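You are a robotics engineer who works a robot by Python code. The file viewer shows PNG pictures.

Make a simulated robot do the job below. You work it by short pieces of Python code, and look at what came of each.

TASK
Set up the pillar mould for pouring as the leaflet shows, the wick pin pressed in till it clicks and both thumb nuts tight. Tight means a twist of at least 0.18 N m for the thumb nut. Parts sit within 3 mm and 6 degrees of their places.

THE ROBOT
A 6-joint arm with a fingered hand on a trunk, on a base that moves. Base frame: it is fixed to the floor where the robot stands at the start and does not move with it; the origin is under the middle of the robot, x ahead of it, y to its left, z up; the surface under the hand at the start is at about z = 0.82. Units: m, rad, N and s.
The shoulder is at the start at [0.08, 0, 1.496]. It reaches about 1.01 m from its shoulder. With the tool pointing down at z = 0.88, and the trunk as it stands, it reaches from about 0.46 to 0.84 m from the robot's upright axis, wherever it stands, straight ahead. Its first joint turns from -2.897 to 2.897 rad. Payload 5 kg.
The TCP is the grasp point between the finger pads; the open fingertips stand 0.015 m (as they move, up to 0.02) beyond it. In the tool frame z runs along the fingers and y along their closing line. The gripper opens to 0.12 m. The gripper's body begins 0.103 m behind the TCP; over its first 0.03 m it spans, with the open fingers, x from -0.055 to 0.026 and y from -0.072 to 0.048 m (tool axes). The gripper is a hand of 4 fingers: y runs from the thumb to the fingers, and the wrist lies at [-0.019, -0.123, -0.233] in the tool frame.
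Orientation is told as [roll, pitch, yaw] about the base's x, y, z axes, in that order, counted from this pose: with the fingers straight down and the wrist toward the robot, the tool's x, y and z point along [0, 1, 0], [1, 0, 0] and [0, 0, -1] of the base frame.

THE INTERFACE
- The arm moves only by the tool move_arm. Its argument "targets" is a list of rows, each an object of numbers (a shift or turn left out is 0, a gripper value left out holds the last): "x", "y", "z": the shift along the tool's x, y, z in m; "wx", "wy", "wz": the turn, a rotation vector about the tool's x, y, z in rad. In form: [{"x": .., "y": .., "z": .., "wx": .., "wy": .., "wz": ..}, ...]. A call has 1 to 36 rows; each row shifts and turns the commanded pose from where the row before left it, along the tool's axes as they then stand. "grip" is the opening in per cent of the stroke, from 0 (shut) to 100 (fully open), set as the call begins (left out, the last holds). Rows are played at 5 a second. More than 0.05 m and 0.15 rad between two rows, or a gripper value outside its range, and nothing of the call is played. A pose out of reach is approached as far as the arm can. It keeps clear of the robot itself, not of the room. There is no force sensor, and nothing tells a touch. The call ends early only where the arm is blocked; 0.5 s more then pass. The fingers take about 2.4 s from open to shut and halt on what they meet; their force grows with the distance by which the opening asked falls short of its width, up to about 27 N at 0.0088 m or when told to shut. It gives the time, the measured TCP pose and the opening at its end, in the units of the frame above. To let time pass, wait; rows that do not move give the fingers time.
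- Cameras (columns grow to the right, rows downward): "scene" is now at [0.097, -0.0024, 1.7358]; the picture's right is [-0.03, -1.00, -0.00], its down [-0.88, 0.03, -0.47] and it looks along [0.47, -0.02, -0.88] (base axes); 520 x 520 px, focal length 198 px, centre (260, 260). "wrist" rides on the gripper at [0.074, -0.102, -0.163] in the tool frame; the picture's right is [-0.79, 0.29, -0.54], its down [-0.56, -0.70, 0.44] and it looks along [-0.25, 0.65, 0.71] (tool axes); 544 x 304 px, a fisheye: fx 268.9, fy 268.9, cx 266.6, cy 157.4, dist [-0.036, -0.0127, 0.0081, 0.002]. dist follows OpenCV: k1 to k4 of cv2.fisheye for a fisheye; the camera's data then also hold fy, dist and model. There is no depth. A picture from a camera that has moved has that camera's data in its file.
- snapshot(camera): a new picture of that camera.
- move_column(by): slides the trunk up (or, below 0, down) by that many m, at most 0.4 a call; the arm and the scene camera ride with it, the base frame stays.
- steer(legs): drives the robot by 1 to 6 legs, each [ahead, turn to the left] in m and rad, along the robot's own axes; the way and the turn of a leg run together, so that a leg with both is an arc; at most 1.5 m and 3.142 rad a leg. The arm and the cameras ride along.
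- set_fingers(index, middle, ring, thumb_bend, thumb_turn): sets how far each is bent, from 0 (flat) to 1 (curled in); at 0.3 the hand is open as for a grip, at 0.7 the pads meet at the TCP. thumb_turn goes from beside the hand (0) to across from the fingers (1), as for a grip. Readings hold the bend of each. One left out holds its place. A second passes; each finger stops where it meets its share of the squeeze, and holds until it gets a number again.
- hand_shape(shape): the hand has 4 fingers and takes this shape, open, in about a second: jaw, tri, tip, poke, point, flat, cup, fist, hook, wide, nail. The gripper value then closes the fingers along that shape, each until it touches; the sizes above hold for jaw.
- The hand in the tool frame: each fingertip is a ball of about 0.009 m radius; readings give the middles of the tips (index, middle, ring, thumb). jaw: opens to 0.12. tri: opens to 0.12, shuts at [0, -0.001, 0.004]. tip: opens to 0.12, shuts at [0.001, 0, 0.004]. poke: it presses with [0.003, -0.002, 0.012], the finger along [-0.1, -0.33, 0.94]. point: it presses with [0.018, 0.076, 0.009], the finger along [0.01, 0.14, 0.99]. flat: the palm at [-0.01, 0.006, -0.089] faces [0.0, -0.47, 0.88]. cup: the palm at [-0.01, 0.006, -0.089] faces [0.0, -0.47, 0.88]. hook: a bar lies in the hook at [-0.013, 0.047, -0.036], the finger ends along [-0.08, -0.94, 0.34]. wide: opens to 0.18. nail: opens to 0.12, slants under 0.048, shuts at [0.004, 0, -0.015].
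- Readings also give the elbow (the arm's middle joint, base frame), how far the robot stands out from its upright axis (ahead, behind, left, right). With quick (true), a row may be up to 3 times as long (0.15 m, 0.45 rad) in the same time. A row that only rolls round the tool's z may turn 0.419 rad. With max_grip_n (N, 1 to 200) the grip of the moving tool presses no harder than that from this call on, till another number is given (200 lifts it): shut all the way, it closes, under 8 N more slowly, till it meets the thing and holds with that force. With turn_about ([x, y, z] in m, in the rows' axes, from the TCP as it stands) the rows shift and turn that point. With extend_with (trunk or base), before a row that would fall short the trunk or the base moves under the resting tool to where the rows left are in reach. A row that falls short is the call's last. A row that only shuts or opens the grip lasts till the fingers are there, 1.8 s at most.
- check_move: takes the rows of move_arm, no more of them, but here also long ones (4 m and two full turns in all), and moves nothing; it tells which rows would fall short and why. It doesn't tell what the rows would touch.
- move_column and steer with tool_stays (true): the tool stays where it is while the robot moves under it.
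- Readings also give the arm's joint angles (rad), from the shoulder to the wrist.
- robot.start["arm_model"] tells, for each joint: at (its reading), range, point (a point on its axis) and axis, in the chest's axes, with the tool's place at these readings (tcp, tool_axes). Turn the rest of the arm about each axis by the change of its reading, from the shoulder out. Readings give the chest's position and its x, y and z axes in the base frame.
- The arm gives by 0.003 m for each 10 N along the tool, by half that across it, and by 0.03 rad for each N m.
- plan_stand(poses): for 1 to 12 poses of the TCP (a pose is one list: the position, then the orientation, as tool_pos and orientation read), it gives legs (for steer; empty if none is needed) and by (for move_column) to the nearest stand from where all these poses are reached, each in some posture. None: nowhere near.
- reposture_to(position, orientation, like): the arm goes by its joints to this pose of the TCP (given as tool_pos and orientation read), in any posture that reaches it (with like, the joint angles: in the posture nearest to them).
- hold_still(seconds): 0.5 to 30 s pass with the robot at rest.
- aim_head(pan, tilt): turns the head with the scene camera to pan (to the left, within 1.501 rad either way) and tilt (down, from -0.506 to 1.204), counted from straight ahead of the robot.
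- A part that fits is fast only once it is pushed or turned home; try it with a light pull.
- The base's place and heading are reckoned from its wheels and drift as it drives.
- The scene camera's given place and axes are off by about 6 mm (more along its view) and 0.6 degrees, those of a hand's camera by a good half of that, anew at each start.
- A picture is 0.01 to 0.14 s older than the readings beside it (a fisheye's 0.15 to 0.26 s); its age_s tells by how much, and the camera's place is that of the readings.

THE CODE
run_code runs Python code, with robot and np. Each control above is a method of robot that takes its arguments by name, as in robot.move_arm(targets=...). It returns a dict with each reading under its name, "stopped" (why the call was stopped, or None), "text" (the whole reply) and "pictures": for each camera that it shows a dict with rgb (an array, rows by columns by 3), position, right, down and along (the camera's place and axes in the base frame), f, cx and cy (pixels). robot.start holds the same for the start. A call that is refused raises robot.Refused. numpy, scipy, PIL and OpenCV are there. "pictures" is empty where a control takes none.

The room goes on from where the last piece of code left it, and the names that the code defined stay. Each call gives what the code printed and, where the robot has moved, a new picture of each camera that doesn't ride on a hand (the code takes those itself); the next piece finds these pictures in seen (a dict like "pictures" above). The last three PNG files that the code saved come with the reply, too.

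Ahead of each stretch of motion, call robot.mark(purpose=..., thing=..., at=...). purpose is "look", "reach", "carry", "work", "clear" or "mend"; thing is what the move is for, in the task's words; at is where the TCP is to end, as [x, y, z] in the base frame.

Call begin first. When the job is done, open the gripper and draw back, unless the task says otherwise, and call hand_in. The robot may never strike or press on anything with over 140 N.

Request:
begin()

```text
The code runs in /workdir/runs/start0.
t: 0.0
tool_pos: [0.6942, -0.1697, 1.1053]
orientation: [-0.001, -0.001, 0.001]
width: 0.1195
shape: jaw
bend: [0.3, 0.3, 0.3, 0.3, 0.97]
fingertips: [[0.0079, 0.0684, 0.0043], [-0.0142, 0.069, 0.0054], [-0.0358, 0.0686, -0.0004], [0.0001, -0.069, 0.0021]]
joint angles: [0.367, 0.515, 0.0, 1.717, 0.218, -1.618, -0.288]
elbow: [0.3001, -0.0839, 1.1618]
trunk travel left (down, up): [-0.775, 0.065]
robot x, y, heading: [0.0027, -0.0026, -0.002]
stands out: [0.786, 0.296, 0.338, 0.338]
chest position: [0.0004, -0.0009, 1.4952]
chest axes: [[1.0, 0.0, -0.0001], [0.0, 1.0, 0.0001], [0.0001, -0.0001, 1.0]]
head pan, tilt: [-0.033, 1.084]
at 0 s; pictures: scene
```

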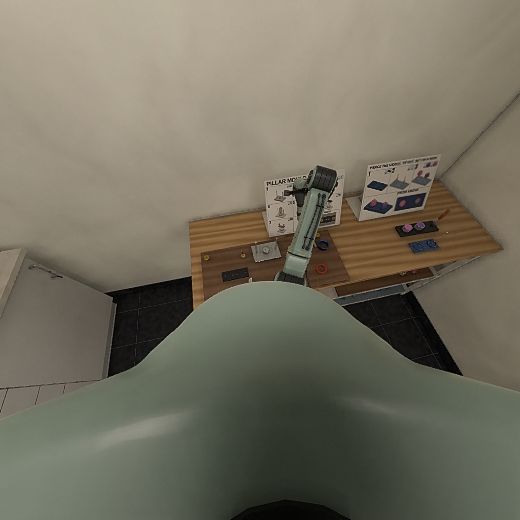

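```python
from PIL import Image
import json
print({k:v for k,v in robot.start.items() if k not in('pictures','text')})
s=robot.snapshot(camera='scene'); w=robot.snapshot(camera='wrist')
ps=s['pictures']['scene']; pw=w['pictures']['wrist']
for p in (ps,pw): print({k:v for k,v in p.items() if k!='rgb'})
Image.fromarray(ps['rgb']).crop((180,140,380,310)).resize((1400,1190),Image.LANCZOS).save('s.png')
Image.fromarray(pw['rgb']).resize((1632,912),Image.LANCZOS).save('w.png')
```

```text
{'stopped': None, 't': 0.0, 'tool_pos': [0.6942, -0.1697, 1.1053], 'orientation': [-0.001, -0.001, 0.001], 'width': 0.1195, 'shape': 'jaw', 'bend': [0.3, 0.3, 0.3, 0.3, 0.97], 'fingertips': [[0.0079, 0.0684, 0.0043], [-0.0142, 0.069, 0.0054], [-0.0358, 0.0686, -0.0004], [0.0001, -0.069, 0.0021]], 'joint angles': [0.367, 0.515, 0.0, 1.717, 0.218, -1.618, -0.288], 'elbow': [0.3001, -0.0839, 1.1618], 'trunk travel left (down, up)': [-0.775, 0.065], 'robot x, y, heading': [0.0027, -0.0026, -0.002], 'stands out': [0.786, 0.296, 0.338, 0.338], 'chest position': [0.0004, -0.0009, 1.4952], 'chest axes': [[1.0, 0.0, -0.0001], [0.0, 1.0, 0.0001], [0.0001, -0.0001, 1.0]], 'head pan, tilt': [-0.033, 1.084], 'arm_model': {'at': [0.36722, 0.5154, 0.0, 1.71688, 0.21764, -1.61809, -0.28763], 'range': [[-2.86234, 2.86234], [-1.15192, 2.16421], [0.0, 0.0], [0.03491, 2.56563], [-2.86234, 2.86234], [-2.00713, 2.00713], [-3.00197, 3.00197]], 'point': [[0.0798, 0.0001, 0.1051], [0.0799, 0.0001, 0.0001], [0.136, -0.0215, -0.1062], [0.2986, -0.0841, -0.335], [0.4009, -0.1234, -0.2988], [0.5711, -0.1889, -0.1568], [0.6132, -0.1889, -0.2127]], 'axis': [[0.0001, -0.0001, -1.0], [-0.359, -0.9333, 0.0], [0.0, 0.0, 0.0], [-0.359, -0.9333, 0.0], [0.7364, -0.2832, 0.6144], [-0.2267, -0.959, -0.1704], [0.6019, -0.0004, -0.7986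]], 'slides': [False, False, False, False, False, False, False], 'tcp': [0.694, -0.1695, -0.3897], 'tool_axes': [[0.0002, 1.0, -0.0003], [1.0, -0.0002, 0.0001], [0.0001, -0.0003, -1.0]]}}
{'position': array([ 0.097 , -0.0024,  1.7358]), 'right': array([-3.340e-02, -9.994e-01, -1.000e-04]), 'down': array([-0.8833,  0.0295, -0.4679]), 'along': array([ 0.4677, -0.0156, -0.8838]), 'f': 197.9, 'cx': 260.0, 'cy': 260.0, 'age_s': 0.043}
{'position': array([ 0.5934, -0.0964,  1.2684]), 'right': array([ 0.2881, -0.7887,  0.5431]), 'down': array([-0.6998, -0.5606, -0.4428]), 'along': array([ 0.6537, -0.2525, -0.7134]), 'f': 268.9, 'cx': 266.6, 'cy': 157.4, 'fy': 268.9, 'dist': array([-0.036 , -0.0127,  0.0081,  0.002 ]), 'model': 'fisheye', 'age_s': 0.19}
at 0 s; pictures: s.png, w.png
```

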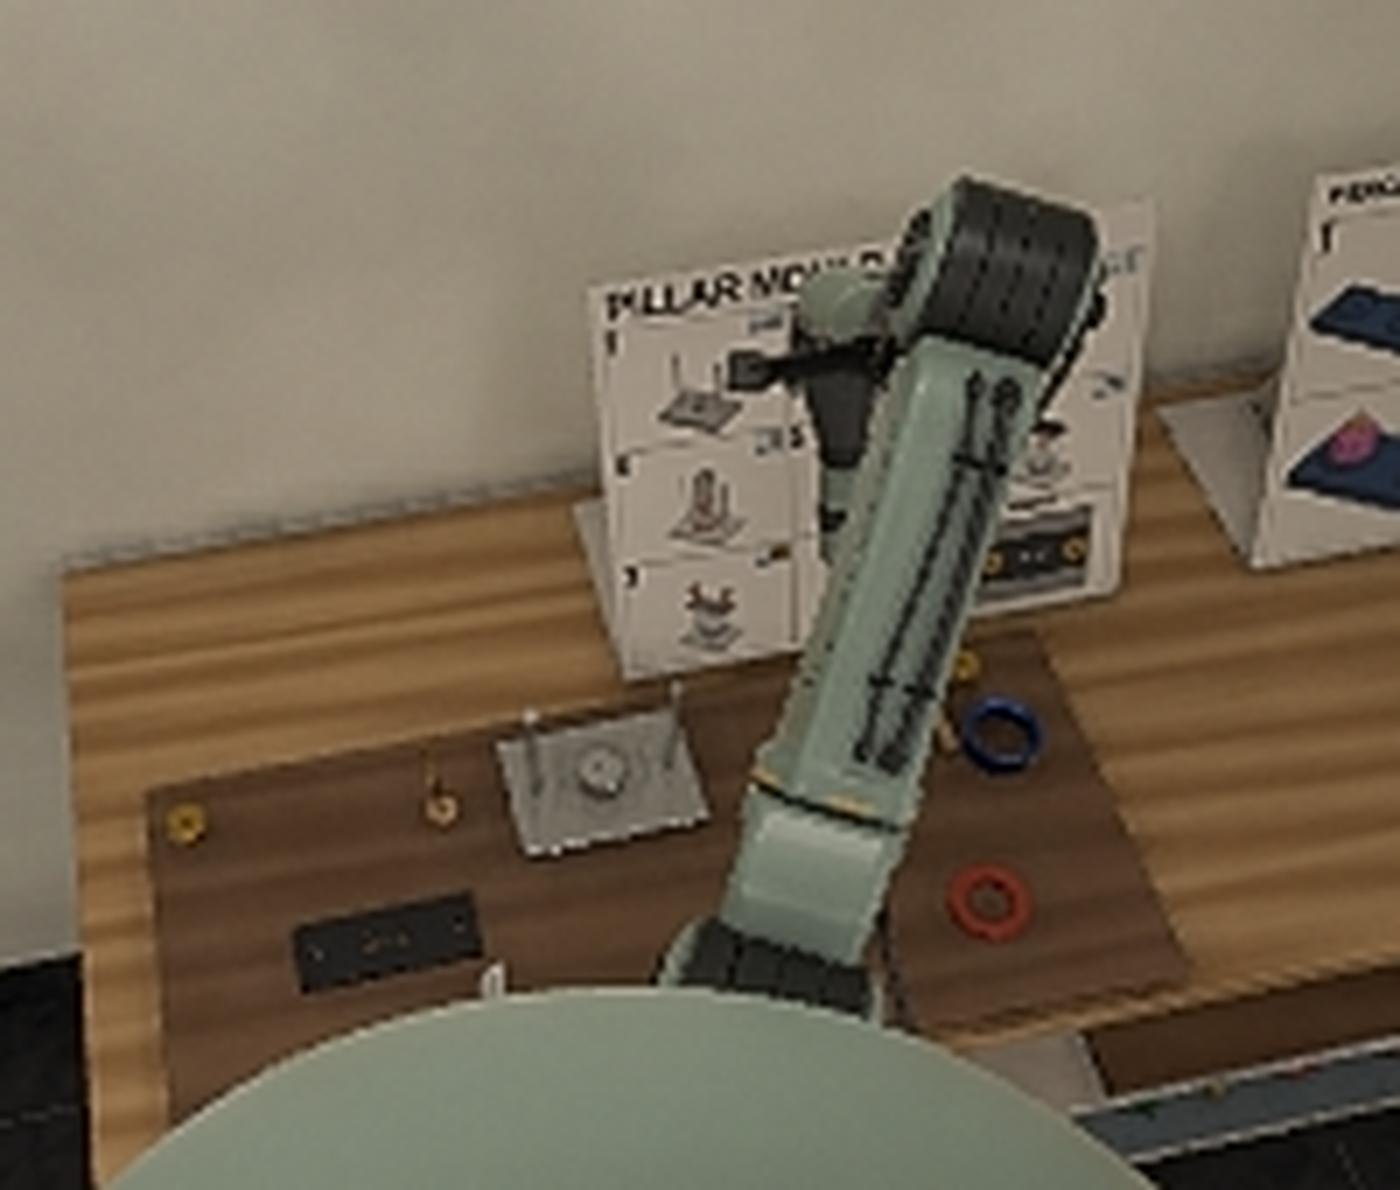

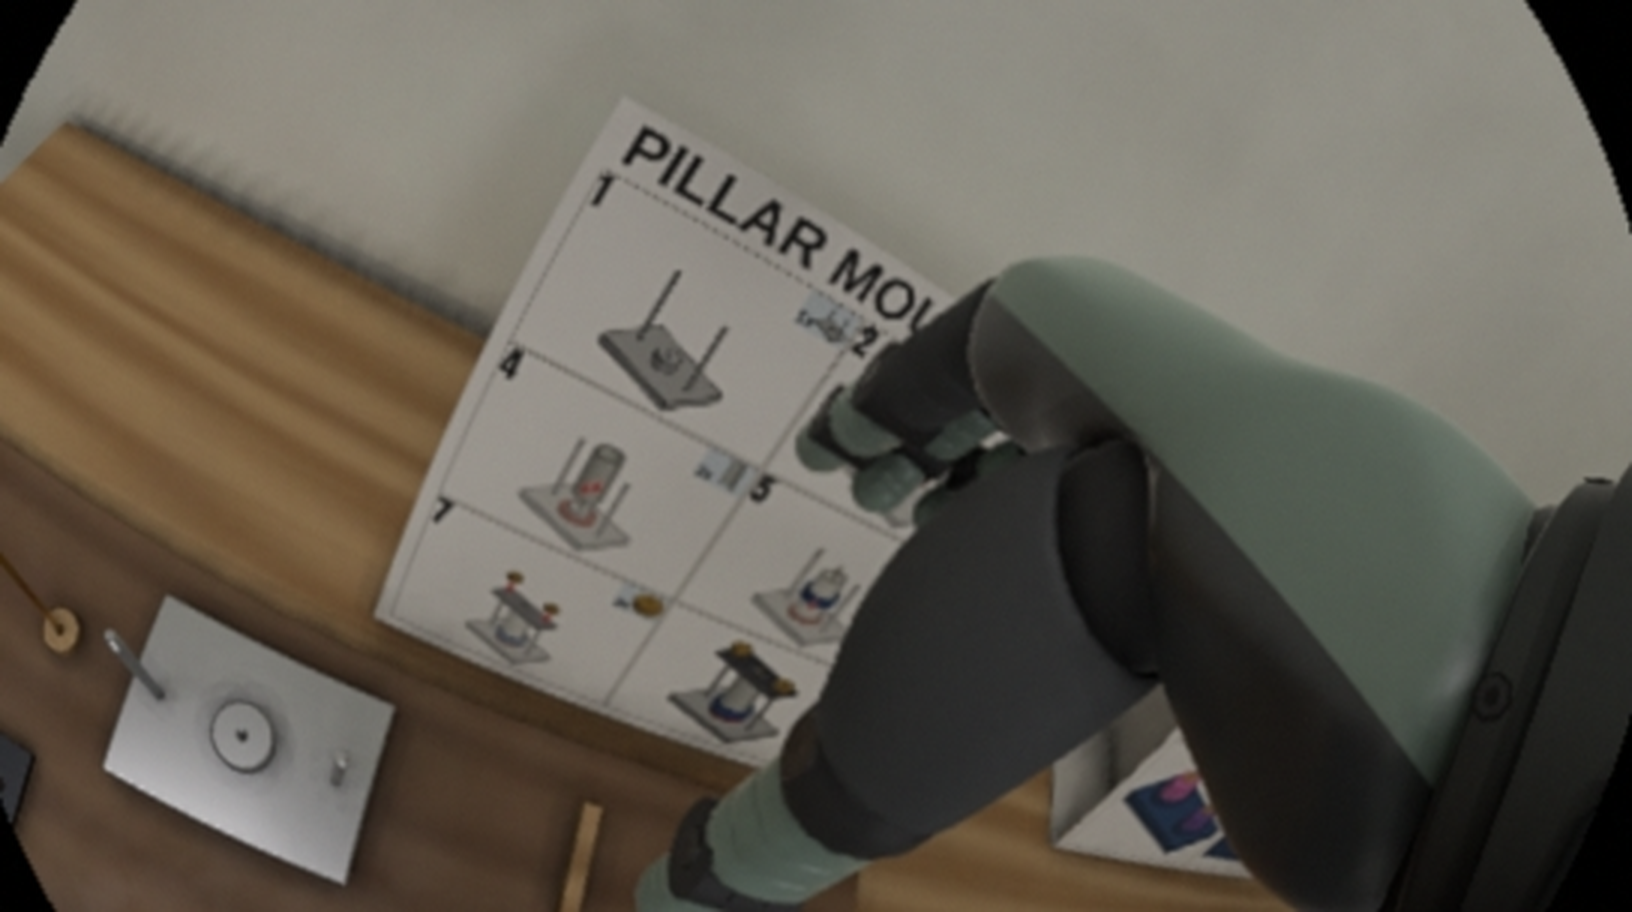

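```python
import cv2
from scipy.spatial.transform import Rotation as Rot
def ray(p,u,v):
    if 'dist' in p:
        K=np.array([[p['f'],0,p['cx']],[0,p['fy'],p['cy']],[0,0,1]])
        xd=(u-p['cx'])/p['f']; yd=(v-p['cy'])/p['fy']; td=np.hypot(xd,yd); k=p['dist']; t=td
        for _ in range(30):
            t-= (t*(1+k[0]*t**2+k[1]*t**4+k[2]*t**6+k[3]*t**8)-td)/(1+3*k[0]*t**2+5*k[1]*t**4+7*k[2]*t**6+9*k[3]*t**8)
        d=np.array([xd/td*np.sin(t),yd/td*np.sin(t),np.cos(t)]) if td>0 else np.array([0,0,1.])
    else:
        d=np.array([(u-p['cx'])/p['f'],(v-p['cy'])/p['f'],1.])
    d=d[0]*p['right']+d[1]*p['down']+d[2]*p['along']
    return d/np.linalg.norm(d)
def onz(p,u,v,z):
    d=ray(p,u,v); return p['position']+d*(z-p['position'][2])/d[2]
def proj(p,P):
    P=np.asarray(P,float); q=P-p['position']
    x=q@p['right']; y=q@p['down']; z=q@p['along']
    if 'dist' in p:
        r=np.hypot(x,y)+1e-12; t=np.arctan2(r,z); k=p['dist']
        td=t*(1+k[0]*t**2+k[1]*t**4+k[2]*t**6+k[3]*t**8)
        return np.stack([p['cx']+p['f']*td*x/r,p['cy']+p['fy']*td*y/r],-1)
    return np.stack([p['cx']+p['f']*x/z,p['cy']+p['f']*y/z],-1)
def plane_view(p,o,ex,ey,w,h,res):
    # o: top-left, ex right, ey down
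    U,V=np.meshgrid(np.arange(int(w/res))*res,np.arange(int(h/res))*res)
    P=np.array(o)+U[...,None]*np.array(ex)+V[...,None]*np.array(ey)
    uv=proj(p,P).astype(np.float32)
    return cv2.remap(p['rgb'],uv[...,0],uv[...,1],cv2.INTER_CUBIC)
def top(p,x0,x1,y0,y1,z,res=0.0005,grid=0.05,name=None):
    im=plane_view(p,[x1,y1,z],[0,-1,0],[-1,0,0],y1-y0,x1-x0,res).copy()
    if grid:
        for x in np.arange(np.ceil(x0/grid)*grid,x1,grid):
            r=int(round((x1-x)/res)); cv2.line(im,(0,r),(12,r),(0,255,255),1); cv2.putText(im,'%.3f'%x,(14,r+4),0,0.4,(0,255,255),1)
            for y in np.arange(np.ceil(y0/grid)*grid,y1,grid):
                c=int(round((y1-y)/res)); cv2.drawMarker(im,(c,r),(0,255,255),cv2.MARKER_CROSS,5,1)
        for y in np.arange(np.ceil(y0/grid)*grid,y1,grid):
            c=int(round((y1-y)/res)); cv2.line(im,(c,0),(c,12),(0,255,255),1); cv2.putText(im,'%.3f'%y,(c-20,24),0,0.4,(0,255,255),1)
    if name: Image.fromarray(im).save(name)
    return im
def tri(obs):
    A=np.zeros((3,3));b=np.zeros(3)
    for p,u,v in obs:
        d=ray(p,u,v);M=np.eye(3)-np.outer(d,d);A+=M;b+=M@p['position']
    X=np.linalg.solve(A,b)
    return X,[np.round(proj(p,X)-[u,v],2) for p,u,v in obs]
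ps0,pw0=ps,pw
top(ps,0.35,0.95,-0.45,0.35,0.82,res=0.0006,name='s.png')
top(pw,0.45,0.95,-0.45,0.35,0.82,res=0.0006,name='w.png')
```

```text
at 0 s; pictures: s.png, w.png
```

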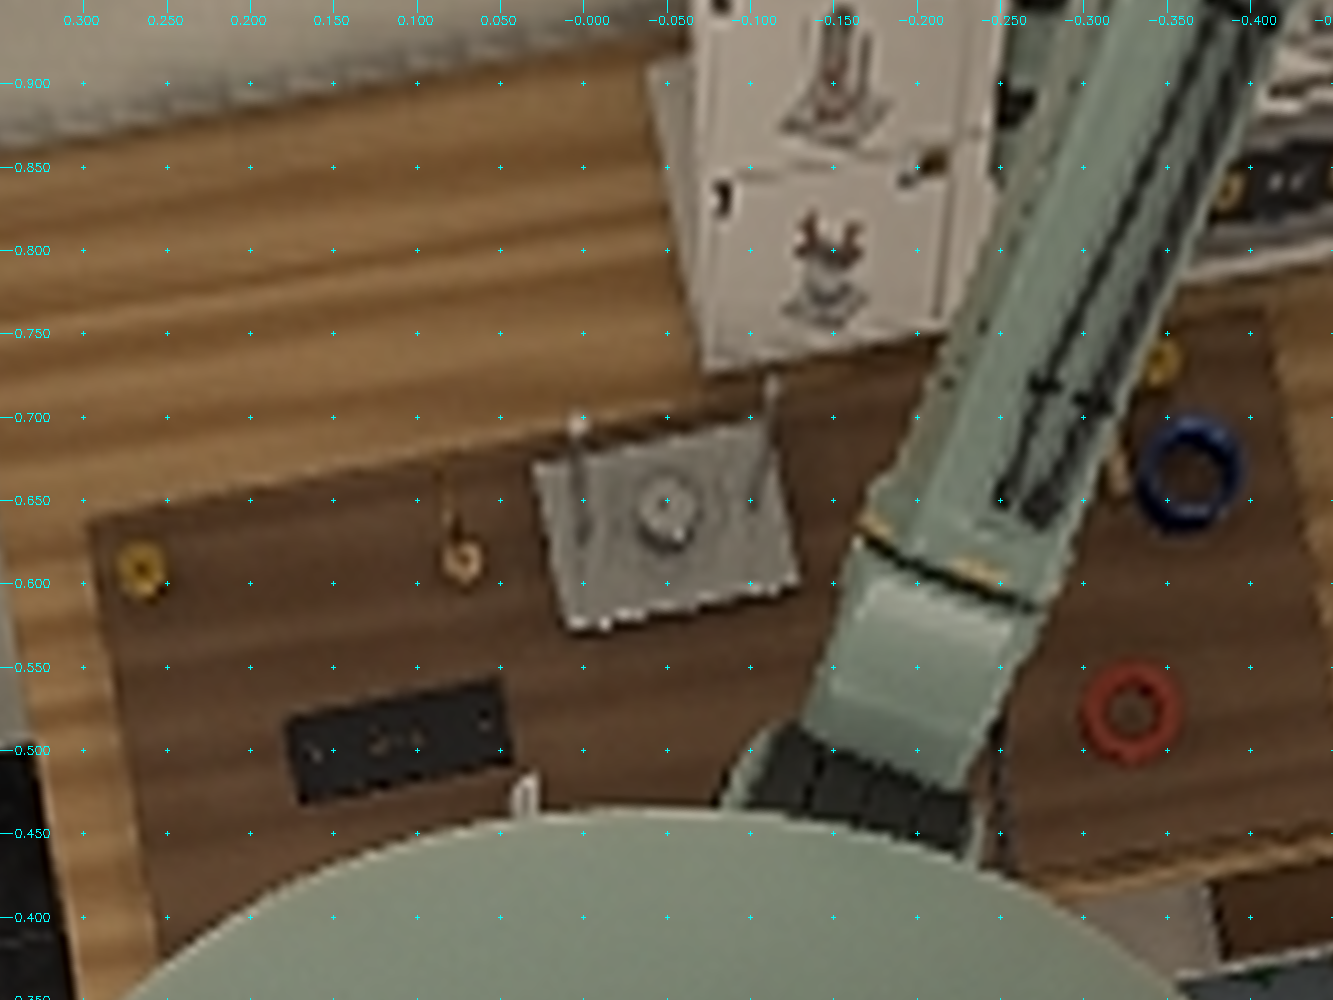

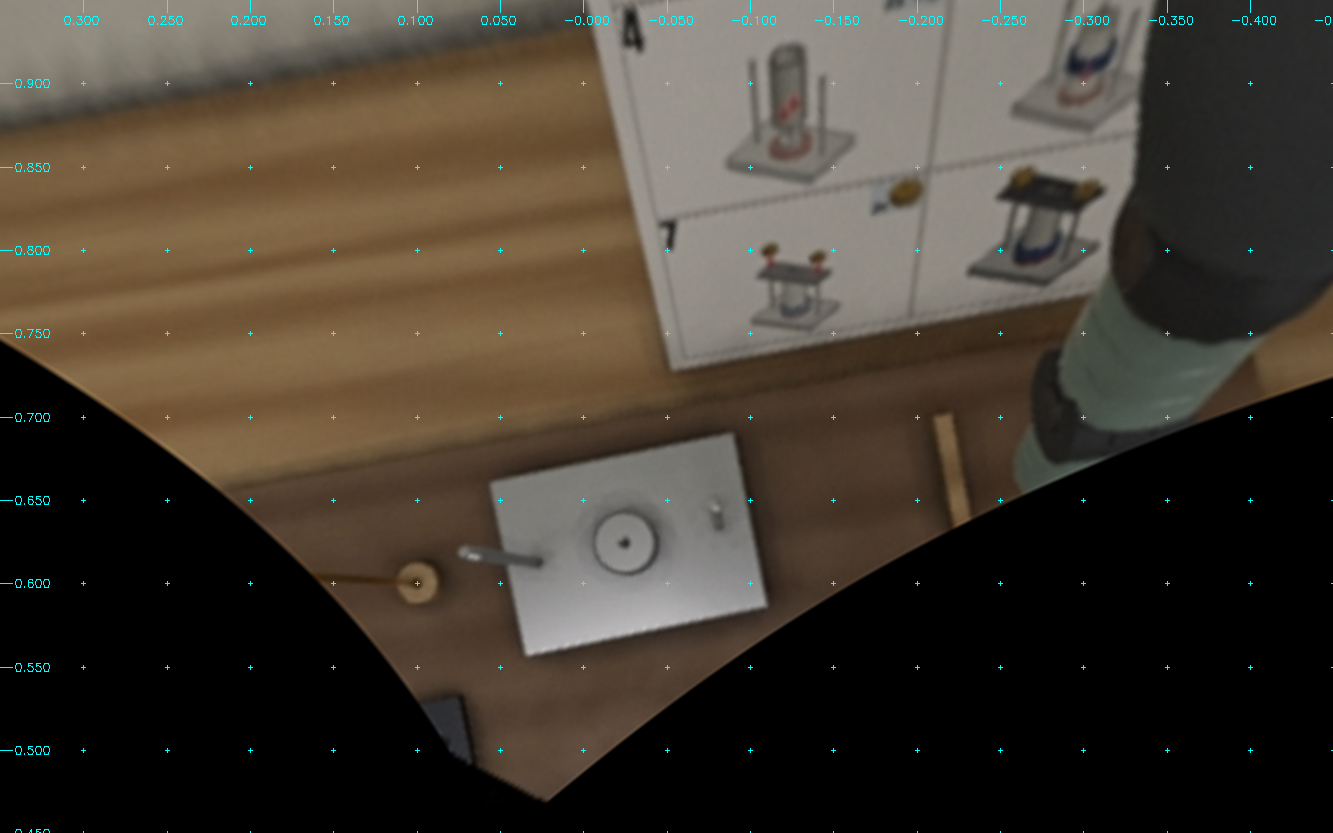

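```python
R0=np.array([[0,1,0],[1,0,0],[0,0,-1.]]).T
def Rof(o): return Rot.from_euler('xyz',o).as_matrix()@R0
def Oof(R): return Rot.from_matrix(R@R0.T).as_euler('xyz')
class S: pass
st=S(); st.r=robot.start; st.p=np.array(robot.start['tool_pos']); st.R=Rof([0,0,0]); st.log=[]
def show(r):
    print('t',r['t'],'pos',r['tool_pos'],'ori',r['orientation'],'w',r['width'],'stop',r['stopped'],'\n  q',r['joint angles'],'bend',r['bend'],'chest',r['chest position'])
def rows_to(way,p=None,R=None,step=0.04,astep=0.12):
    p=st.p.copy() if p is None else p; R=st.R.copy() if R is None else R; rows=[]
    for w in way:
        P=np.array(w[0],float); Q=w[1] if w[1] is not None else R
        s=w[2] if len(w)>2 else step
        rv=Rot.from_matrix(R.T@Q).as_rotvec()
        n=max(1,int(np.ceil(np.linalg.norm(P-p)/s-1e-6)),int(np.ceil(np.linalg.norm(rv)/astep-1e-6)))
        d=(P-p)/n
        for i in range(n):
            t=R.T@d
            rows.append(dict(x=float(t[0]),y=float(t[1]),z=float(t[2]),wx=float(rv[0]/n),wy=float(rv[1]/n),wz=float(rv[2]/n)))
            R=R@Rot.from_rotvec(rv/n).as_matrix(); p=p+d
    return rows,p,R
def go(way,step=0.04,astep=0.12,quiet=False,**kw):
    rows,p,R=rows_to(way,step=step,astep=astep)
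    for i in range(0,len(rows),36):
        r=robot.move_arm(targets=rows[i:i+36],**kw); st.r=r
        if r['stopped']: break
    if r['stopped']:
        print('STOPPED',r['text']); st.p=np.array(r['tool_pos']); st.R=Rof(r['orientation'])
    else: st.p,st.R=p,R
    if not quiet: show(r); print('  err mm',np.round((np.array(r['tool_pos'])-st.p)*1e3,1),'ang',np.round(Rot.from_matrix(Rof(r['orientation'])@st.R.T).as_rotvec(),3))
    return r
def chk(way,**kw):
    rows,p,R=rows_to(way,**kw); print(robot.check_move(targets=rows[:36])['text'])
pics=[]
def snap(name='w.png',n=1,scale=3):
    r=robot.snapshot(camera='wrist'); p=r['pictures']['wrist']
    if n>1:
        acc=p['rgb'].astype(float)
        for i in range(n-1): acc+=robot.snapshot(camera='wrist')['pictures']['wrist']['rgb']
        p['rgb']=(acc/n).round().astype(np.uint8)
    p['tool_pos']=np.array(r.get('tool_pos',st.r['tool_pos'])); p['tool_R']=Rof(r.get('orientation',st.r['orientation'])); p['tips']=r.get('fingertips',st.r['fingertips'])
    pics.append(p)
    if name: Image.fromarray(p['rgb']).resize((544*scale,304*scale),Image.LANCZOS).save(name)
    print('pic',len(pics)-1)
    return p
pw0['tool_pos']=np.array(robot.start['tool_pos']); pw0['tool_R']=Rof(robot.start['orientation']); pics.append(pw0)
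print(w['text'])
tgt=[0.57,-0.39,1.05]
chk([(tgt,Rof([0,0,0]))])
robot.mark(purpose='look',thing='leaflet',at=tgt)
r=go([(tgt,Rof([0,0,0]))])
print(r['text'])
p=snap(n=4)
```

```text
taken
every row is in reach
fingertips at the last pose, as now bent (base frame): [[0.638, -0.382, 1.047], [0.639, -0.404, 1.046], [0.639, -0.426, 1.051], [0.501, -0.39, 1.049]]
t 2.0 pos [0.5699, -0.3894, 1.0487] ori [-0.001, -0.001, 0.001] w 0.1198 stop None 
  q [0.841, 0.504, 0.0, 1.55, 0.466, -1.587, -0.721] bend [0.3, 0.3, 0.3, 0.3, 0.97] chest [0.0002, 0.0012, 1.4957]
  err mm [-0.1  0.6 -1.3] ang [-0.001 -0.001  0.001]
t: 2.0
tool_pos: [0.5699, -0.3894, 1.0487]
orientation: [-0.001, -0.001, 0.001]
width: 0.1198
shape: jaw
bend: [0.3, 0.3, 0.3, 0.3, 0.97]
fingertips: [[0.0079, 0.0684, 0.0043], [-0.0142, 0.069, 0.0054], [-0.0358, 0.0686, -0.0004], [0.0001, -0.069, 0.0021]]
joint angles: [0.841, 0.504, 0.0, 1.55, 0.466, -1.587, -0.721]
elbow: [0.2344, -0.1708, 1.1579]
joints allow a turn about the tool's z of: [2.269, -1.396]
trunk travel left (down, up): [-0.775, 0.065]
robot x, y, heading: [0.0027, -0.0026, -0.002]
stands out: [0.661, 0.296, 0.338, 0.464]
chest position: [0.0002, 0.0012, 1.4957]
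chest axes: [[1.0, 0.0, -0.0004], [0.0, 1.0, -0.0005], [0.0004, 0.0005, 1.0]]
head pan, tilt: [-0.033, 1.084]
pic 1
at 2 s; pictures: scene, w.png
```

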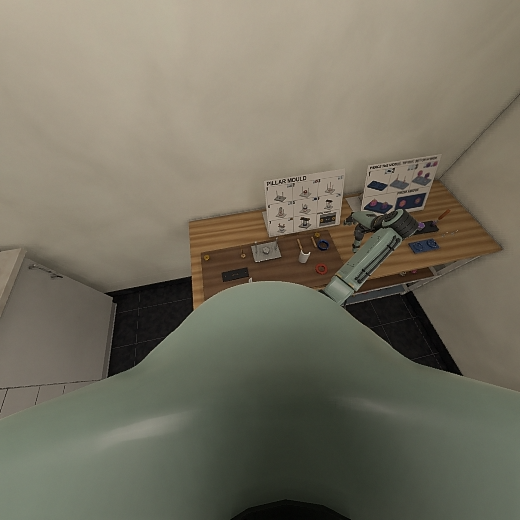

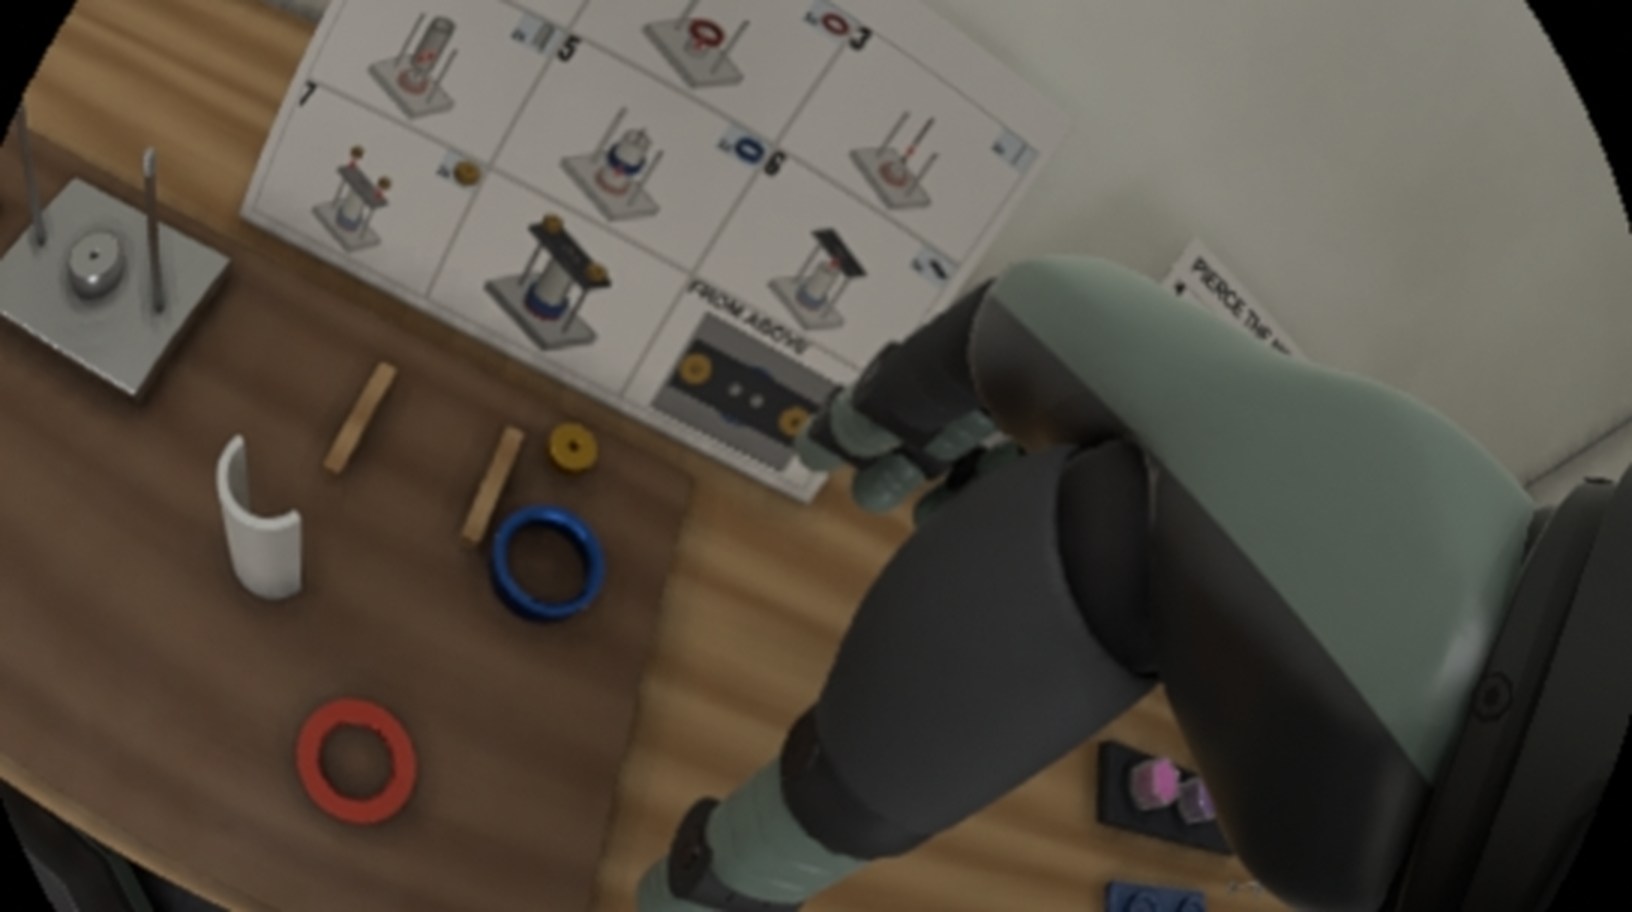

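```python
p1=snap(None,n=12); ps1=seen['scene']
A=onz(p1,244/3,216/3,0.82);B=onz(p1,810/3,502/3,0.82);print(A,B)
ex=(B-A)/np.linalg.norm(B-A)
d=ray(p1,1072/3,112/3); t=((B-p1['position'])@ex)/(d@ex); C=p1['position']+t*d; print(C,np.linalg.norm(C-B))
ey=(B-C)/np.linalg.norm(B-C);H=np.linalg.norm(B-C);W=np.linalg.norm(B-A)
im=plane_view(p1,A-ey*H,ex,ey,W,H,0.00025); Image.fromarray(im).save('l.png')
top(p1,0.40,0.80,-0.45,0.10,0.82,res=0.0004,name='w.png')
top(ps1,0.35,0.95,-0.45,0.35,0.82,res=0.0006,name='s.png')
```

```text
pic 2
[ 0.73191241 -0.05227608  0.82      ] [ 0.80972785 -0.47032383  0.82      ]
[ 0.97408981 -0.43972948  1.08535947] 0.31363436653031246
at 2 s; pictures: l.png, w.png, s.png
```

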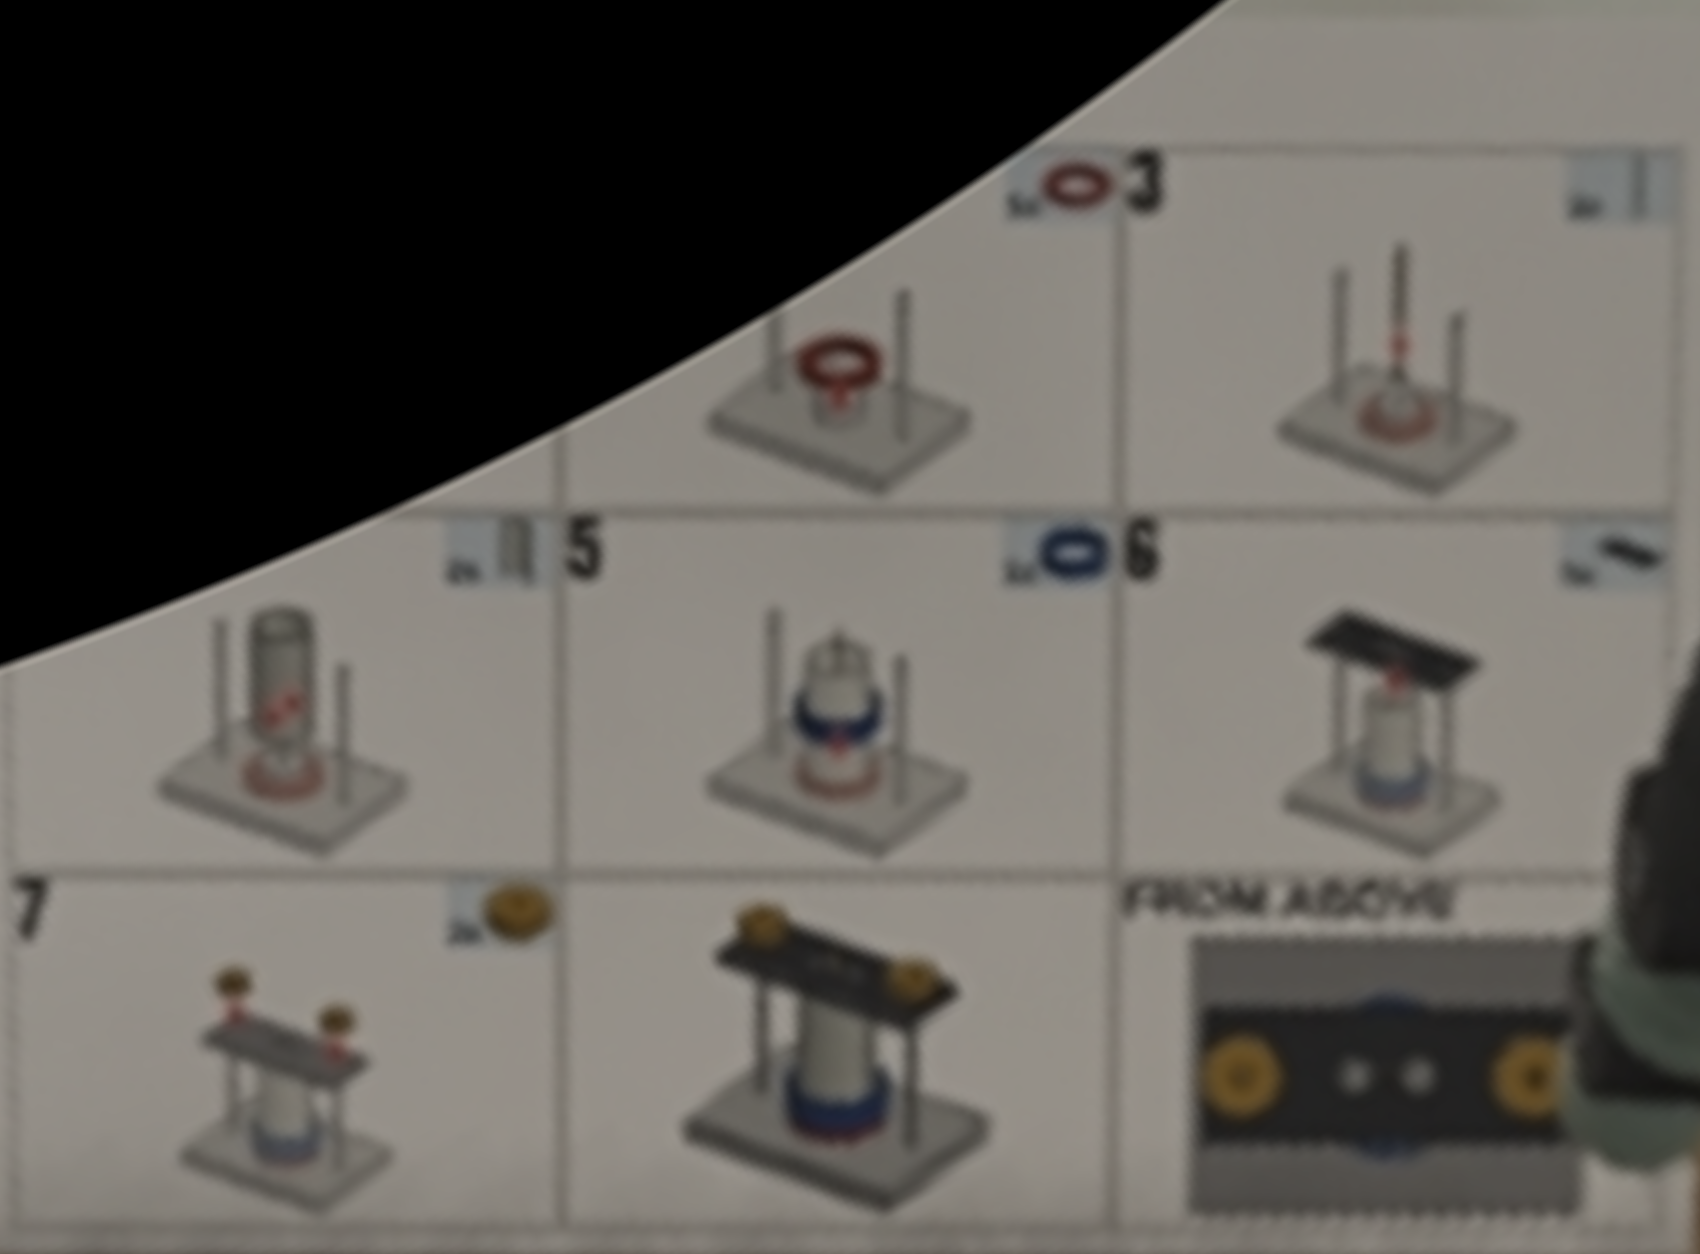

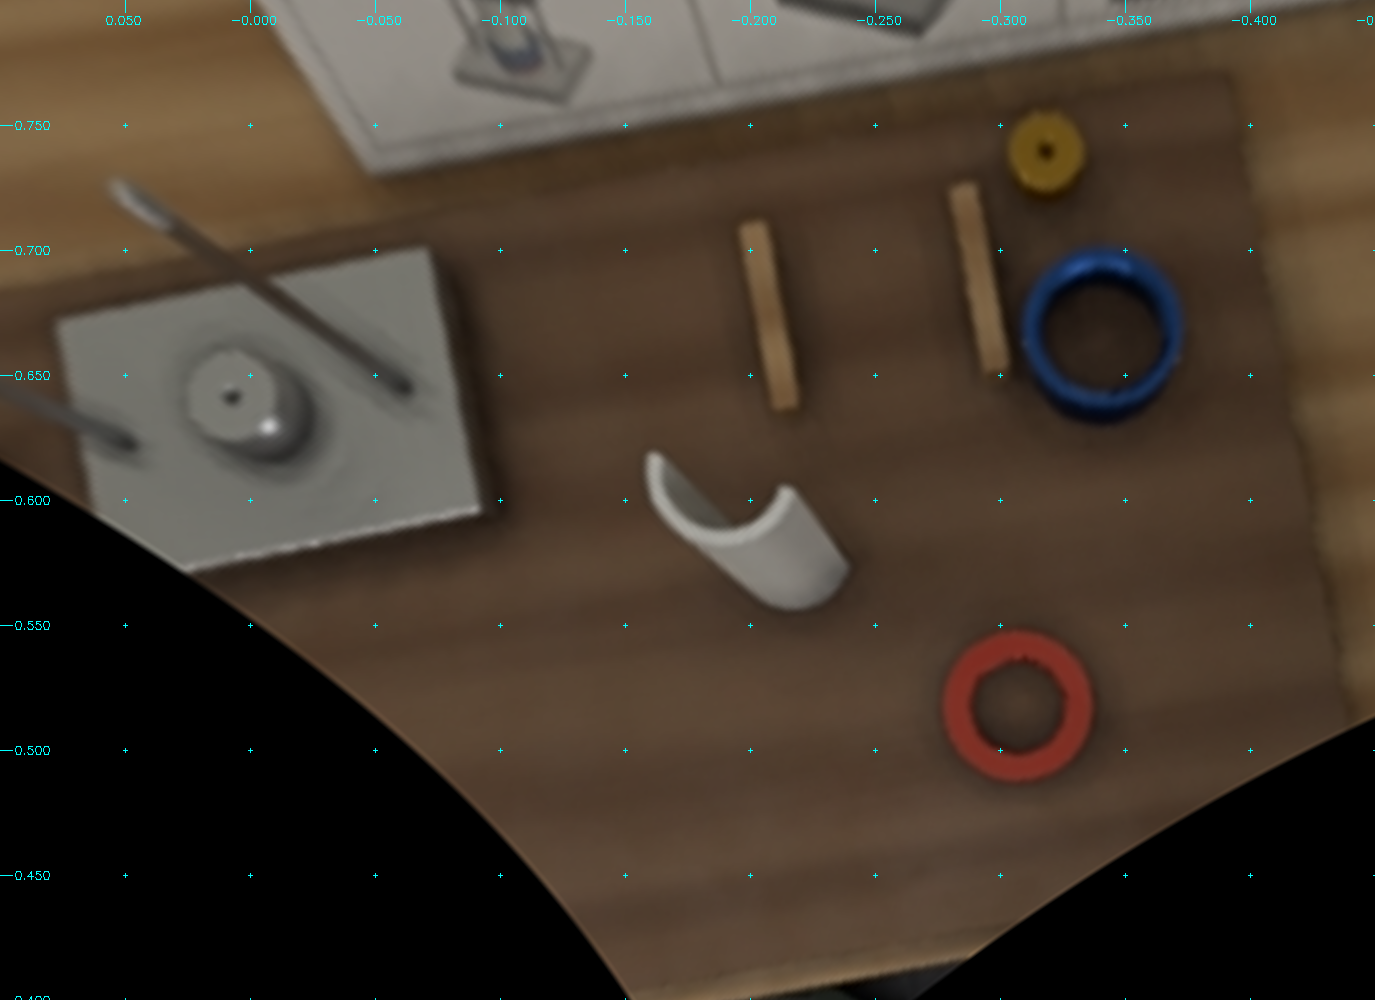

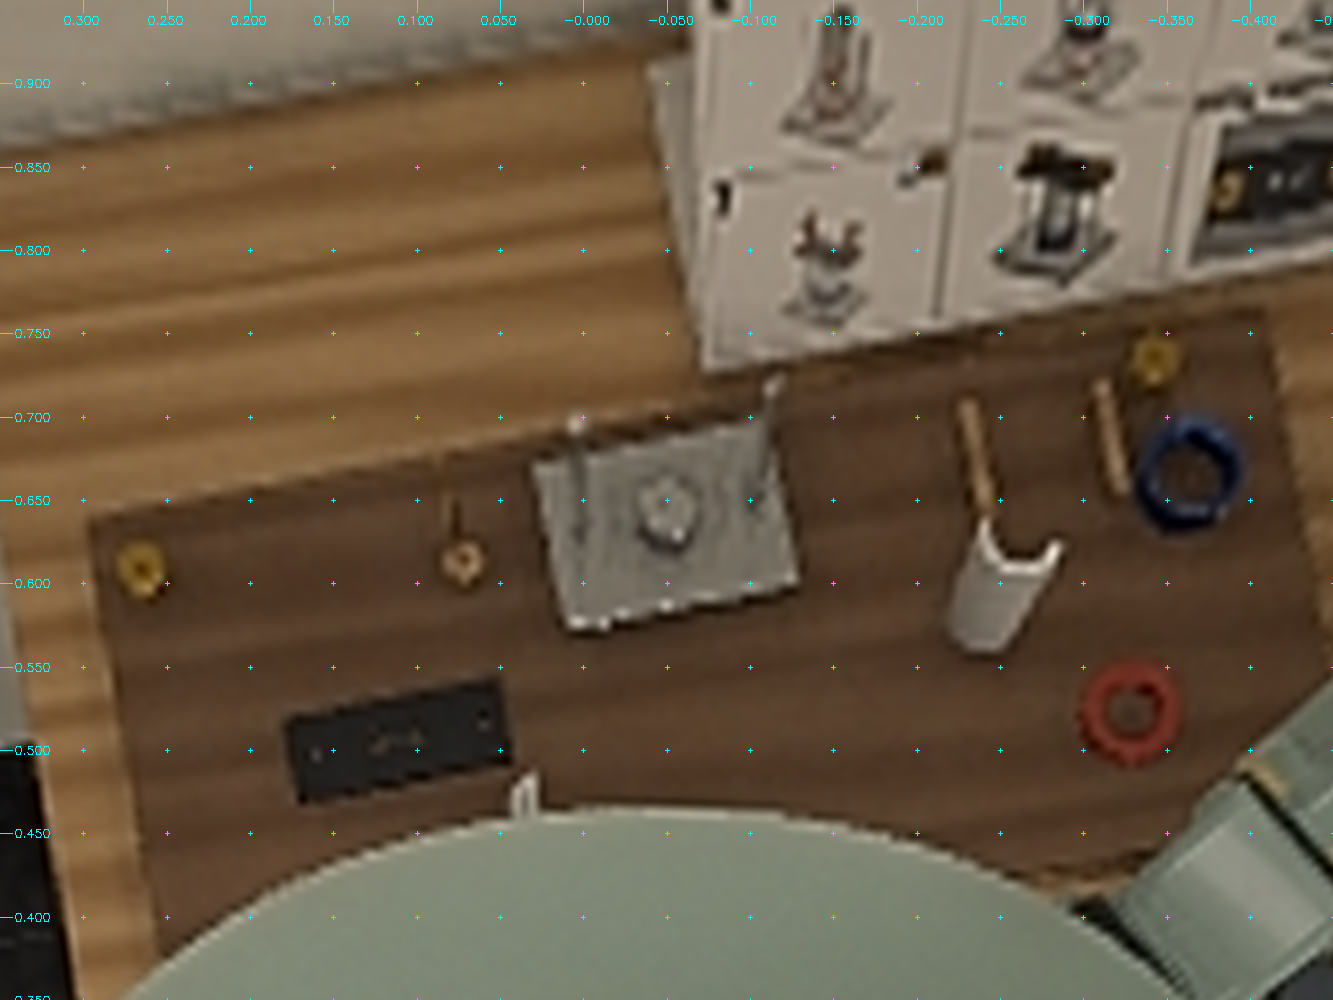

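```python
def crop(p,u0,v0,u1,v1,s=8,name=None,pts=None,grid=10,gain=1.0,curves=None):
    U,V=np.meshgrid(u0+np.arange((u1-u0)*s)/s,v0+np.arange((v1-v0)*s)/s)
    im=cv2.remap(p['rgb'],U.astype(np.float32),V.astype(np.float32),cv2.INTER_CUBIC)
    im=np.clip(im*gain,0,255).astype(np.uint8)
    if grid:
        for u in range(-(-u0//grid)*grid,u1,grid):
            cv2.putText(im,str(u),((u-u0)*s-10,12),0,0.4,(0,255,255),1)
            for v in range(-(-v0//grid)*grid,v1,grid): cv2.drawMarker(im,((u-u0)*s,(v-v0)*s),(0,255,255),cv2.MARKER_CROSS,4,1)
        for v in range(-(-v0//grid)*grid,v1,grid): cv2.putText(im,str(v),(0,(v-v0)*s+4),0,0.4,(0,255,255),1)
    if pts is not None:
        for P in pts:
            q=proj(p,P) if len(P)==3 else P; cv2.drawMarker(im,(int(round((q[0]-u0)*s)),int(round((q[1]-v0)*s))),(255,0,255),cv2.MARKER_CROSS,9,1)
    if curves is not None:
        for c in curves:
            q=(proj(p,c)-[u0,v0])*s
            cv2.polylines(im,[np.round(q*8).astype(np.int32)],False,(0,255,0),1,cv2.LINE_AA,3)
    if name: Image.fromarray(im).save(name)
    return im
crop(pics[0],0,175,140,304,10,'a.png',gain=1.2)
crop(p1,0,20,120,210,8,'b.png',gain=1.4)
crop(p1,90,130,210,285,10,'c.png',gain=1.5)
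```

```text
at 2 s; pictures: a.png, b.png, c.png
```

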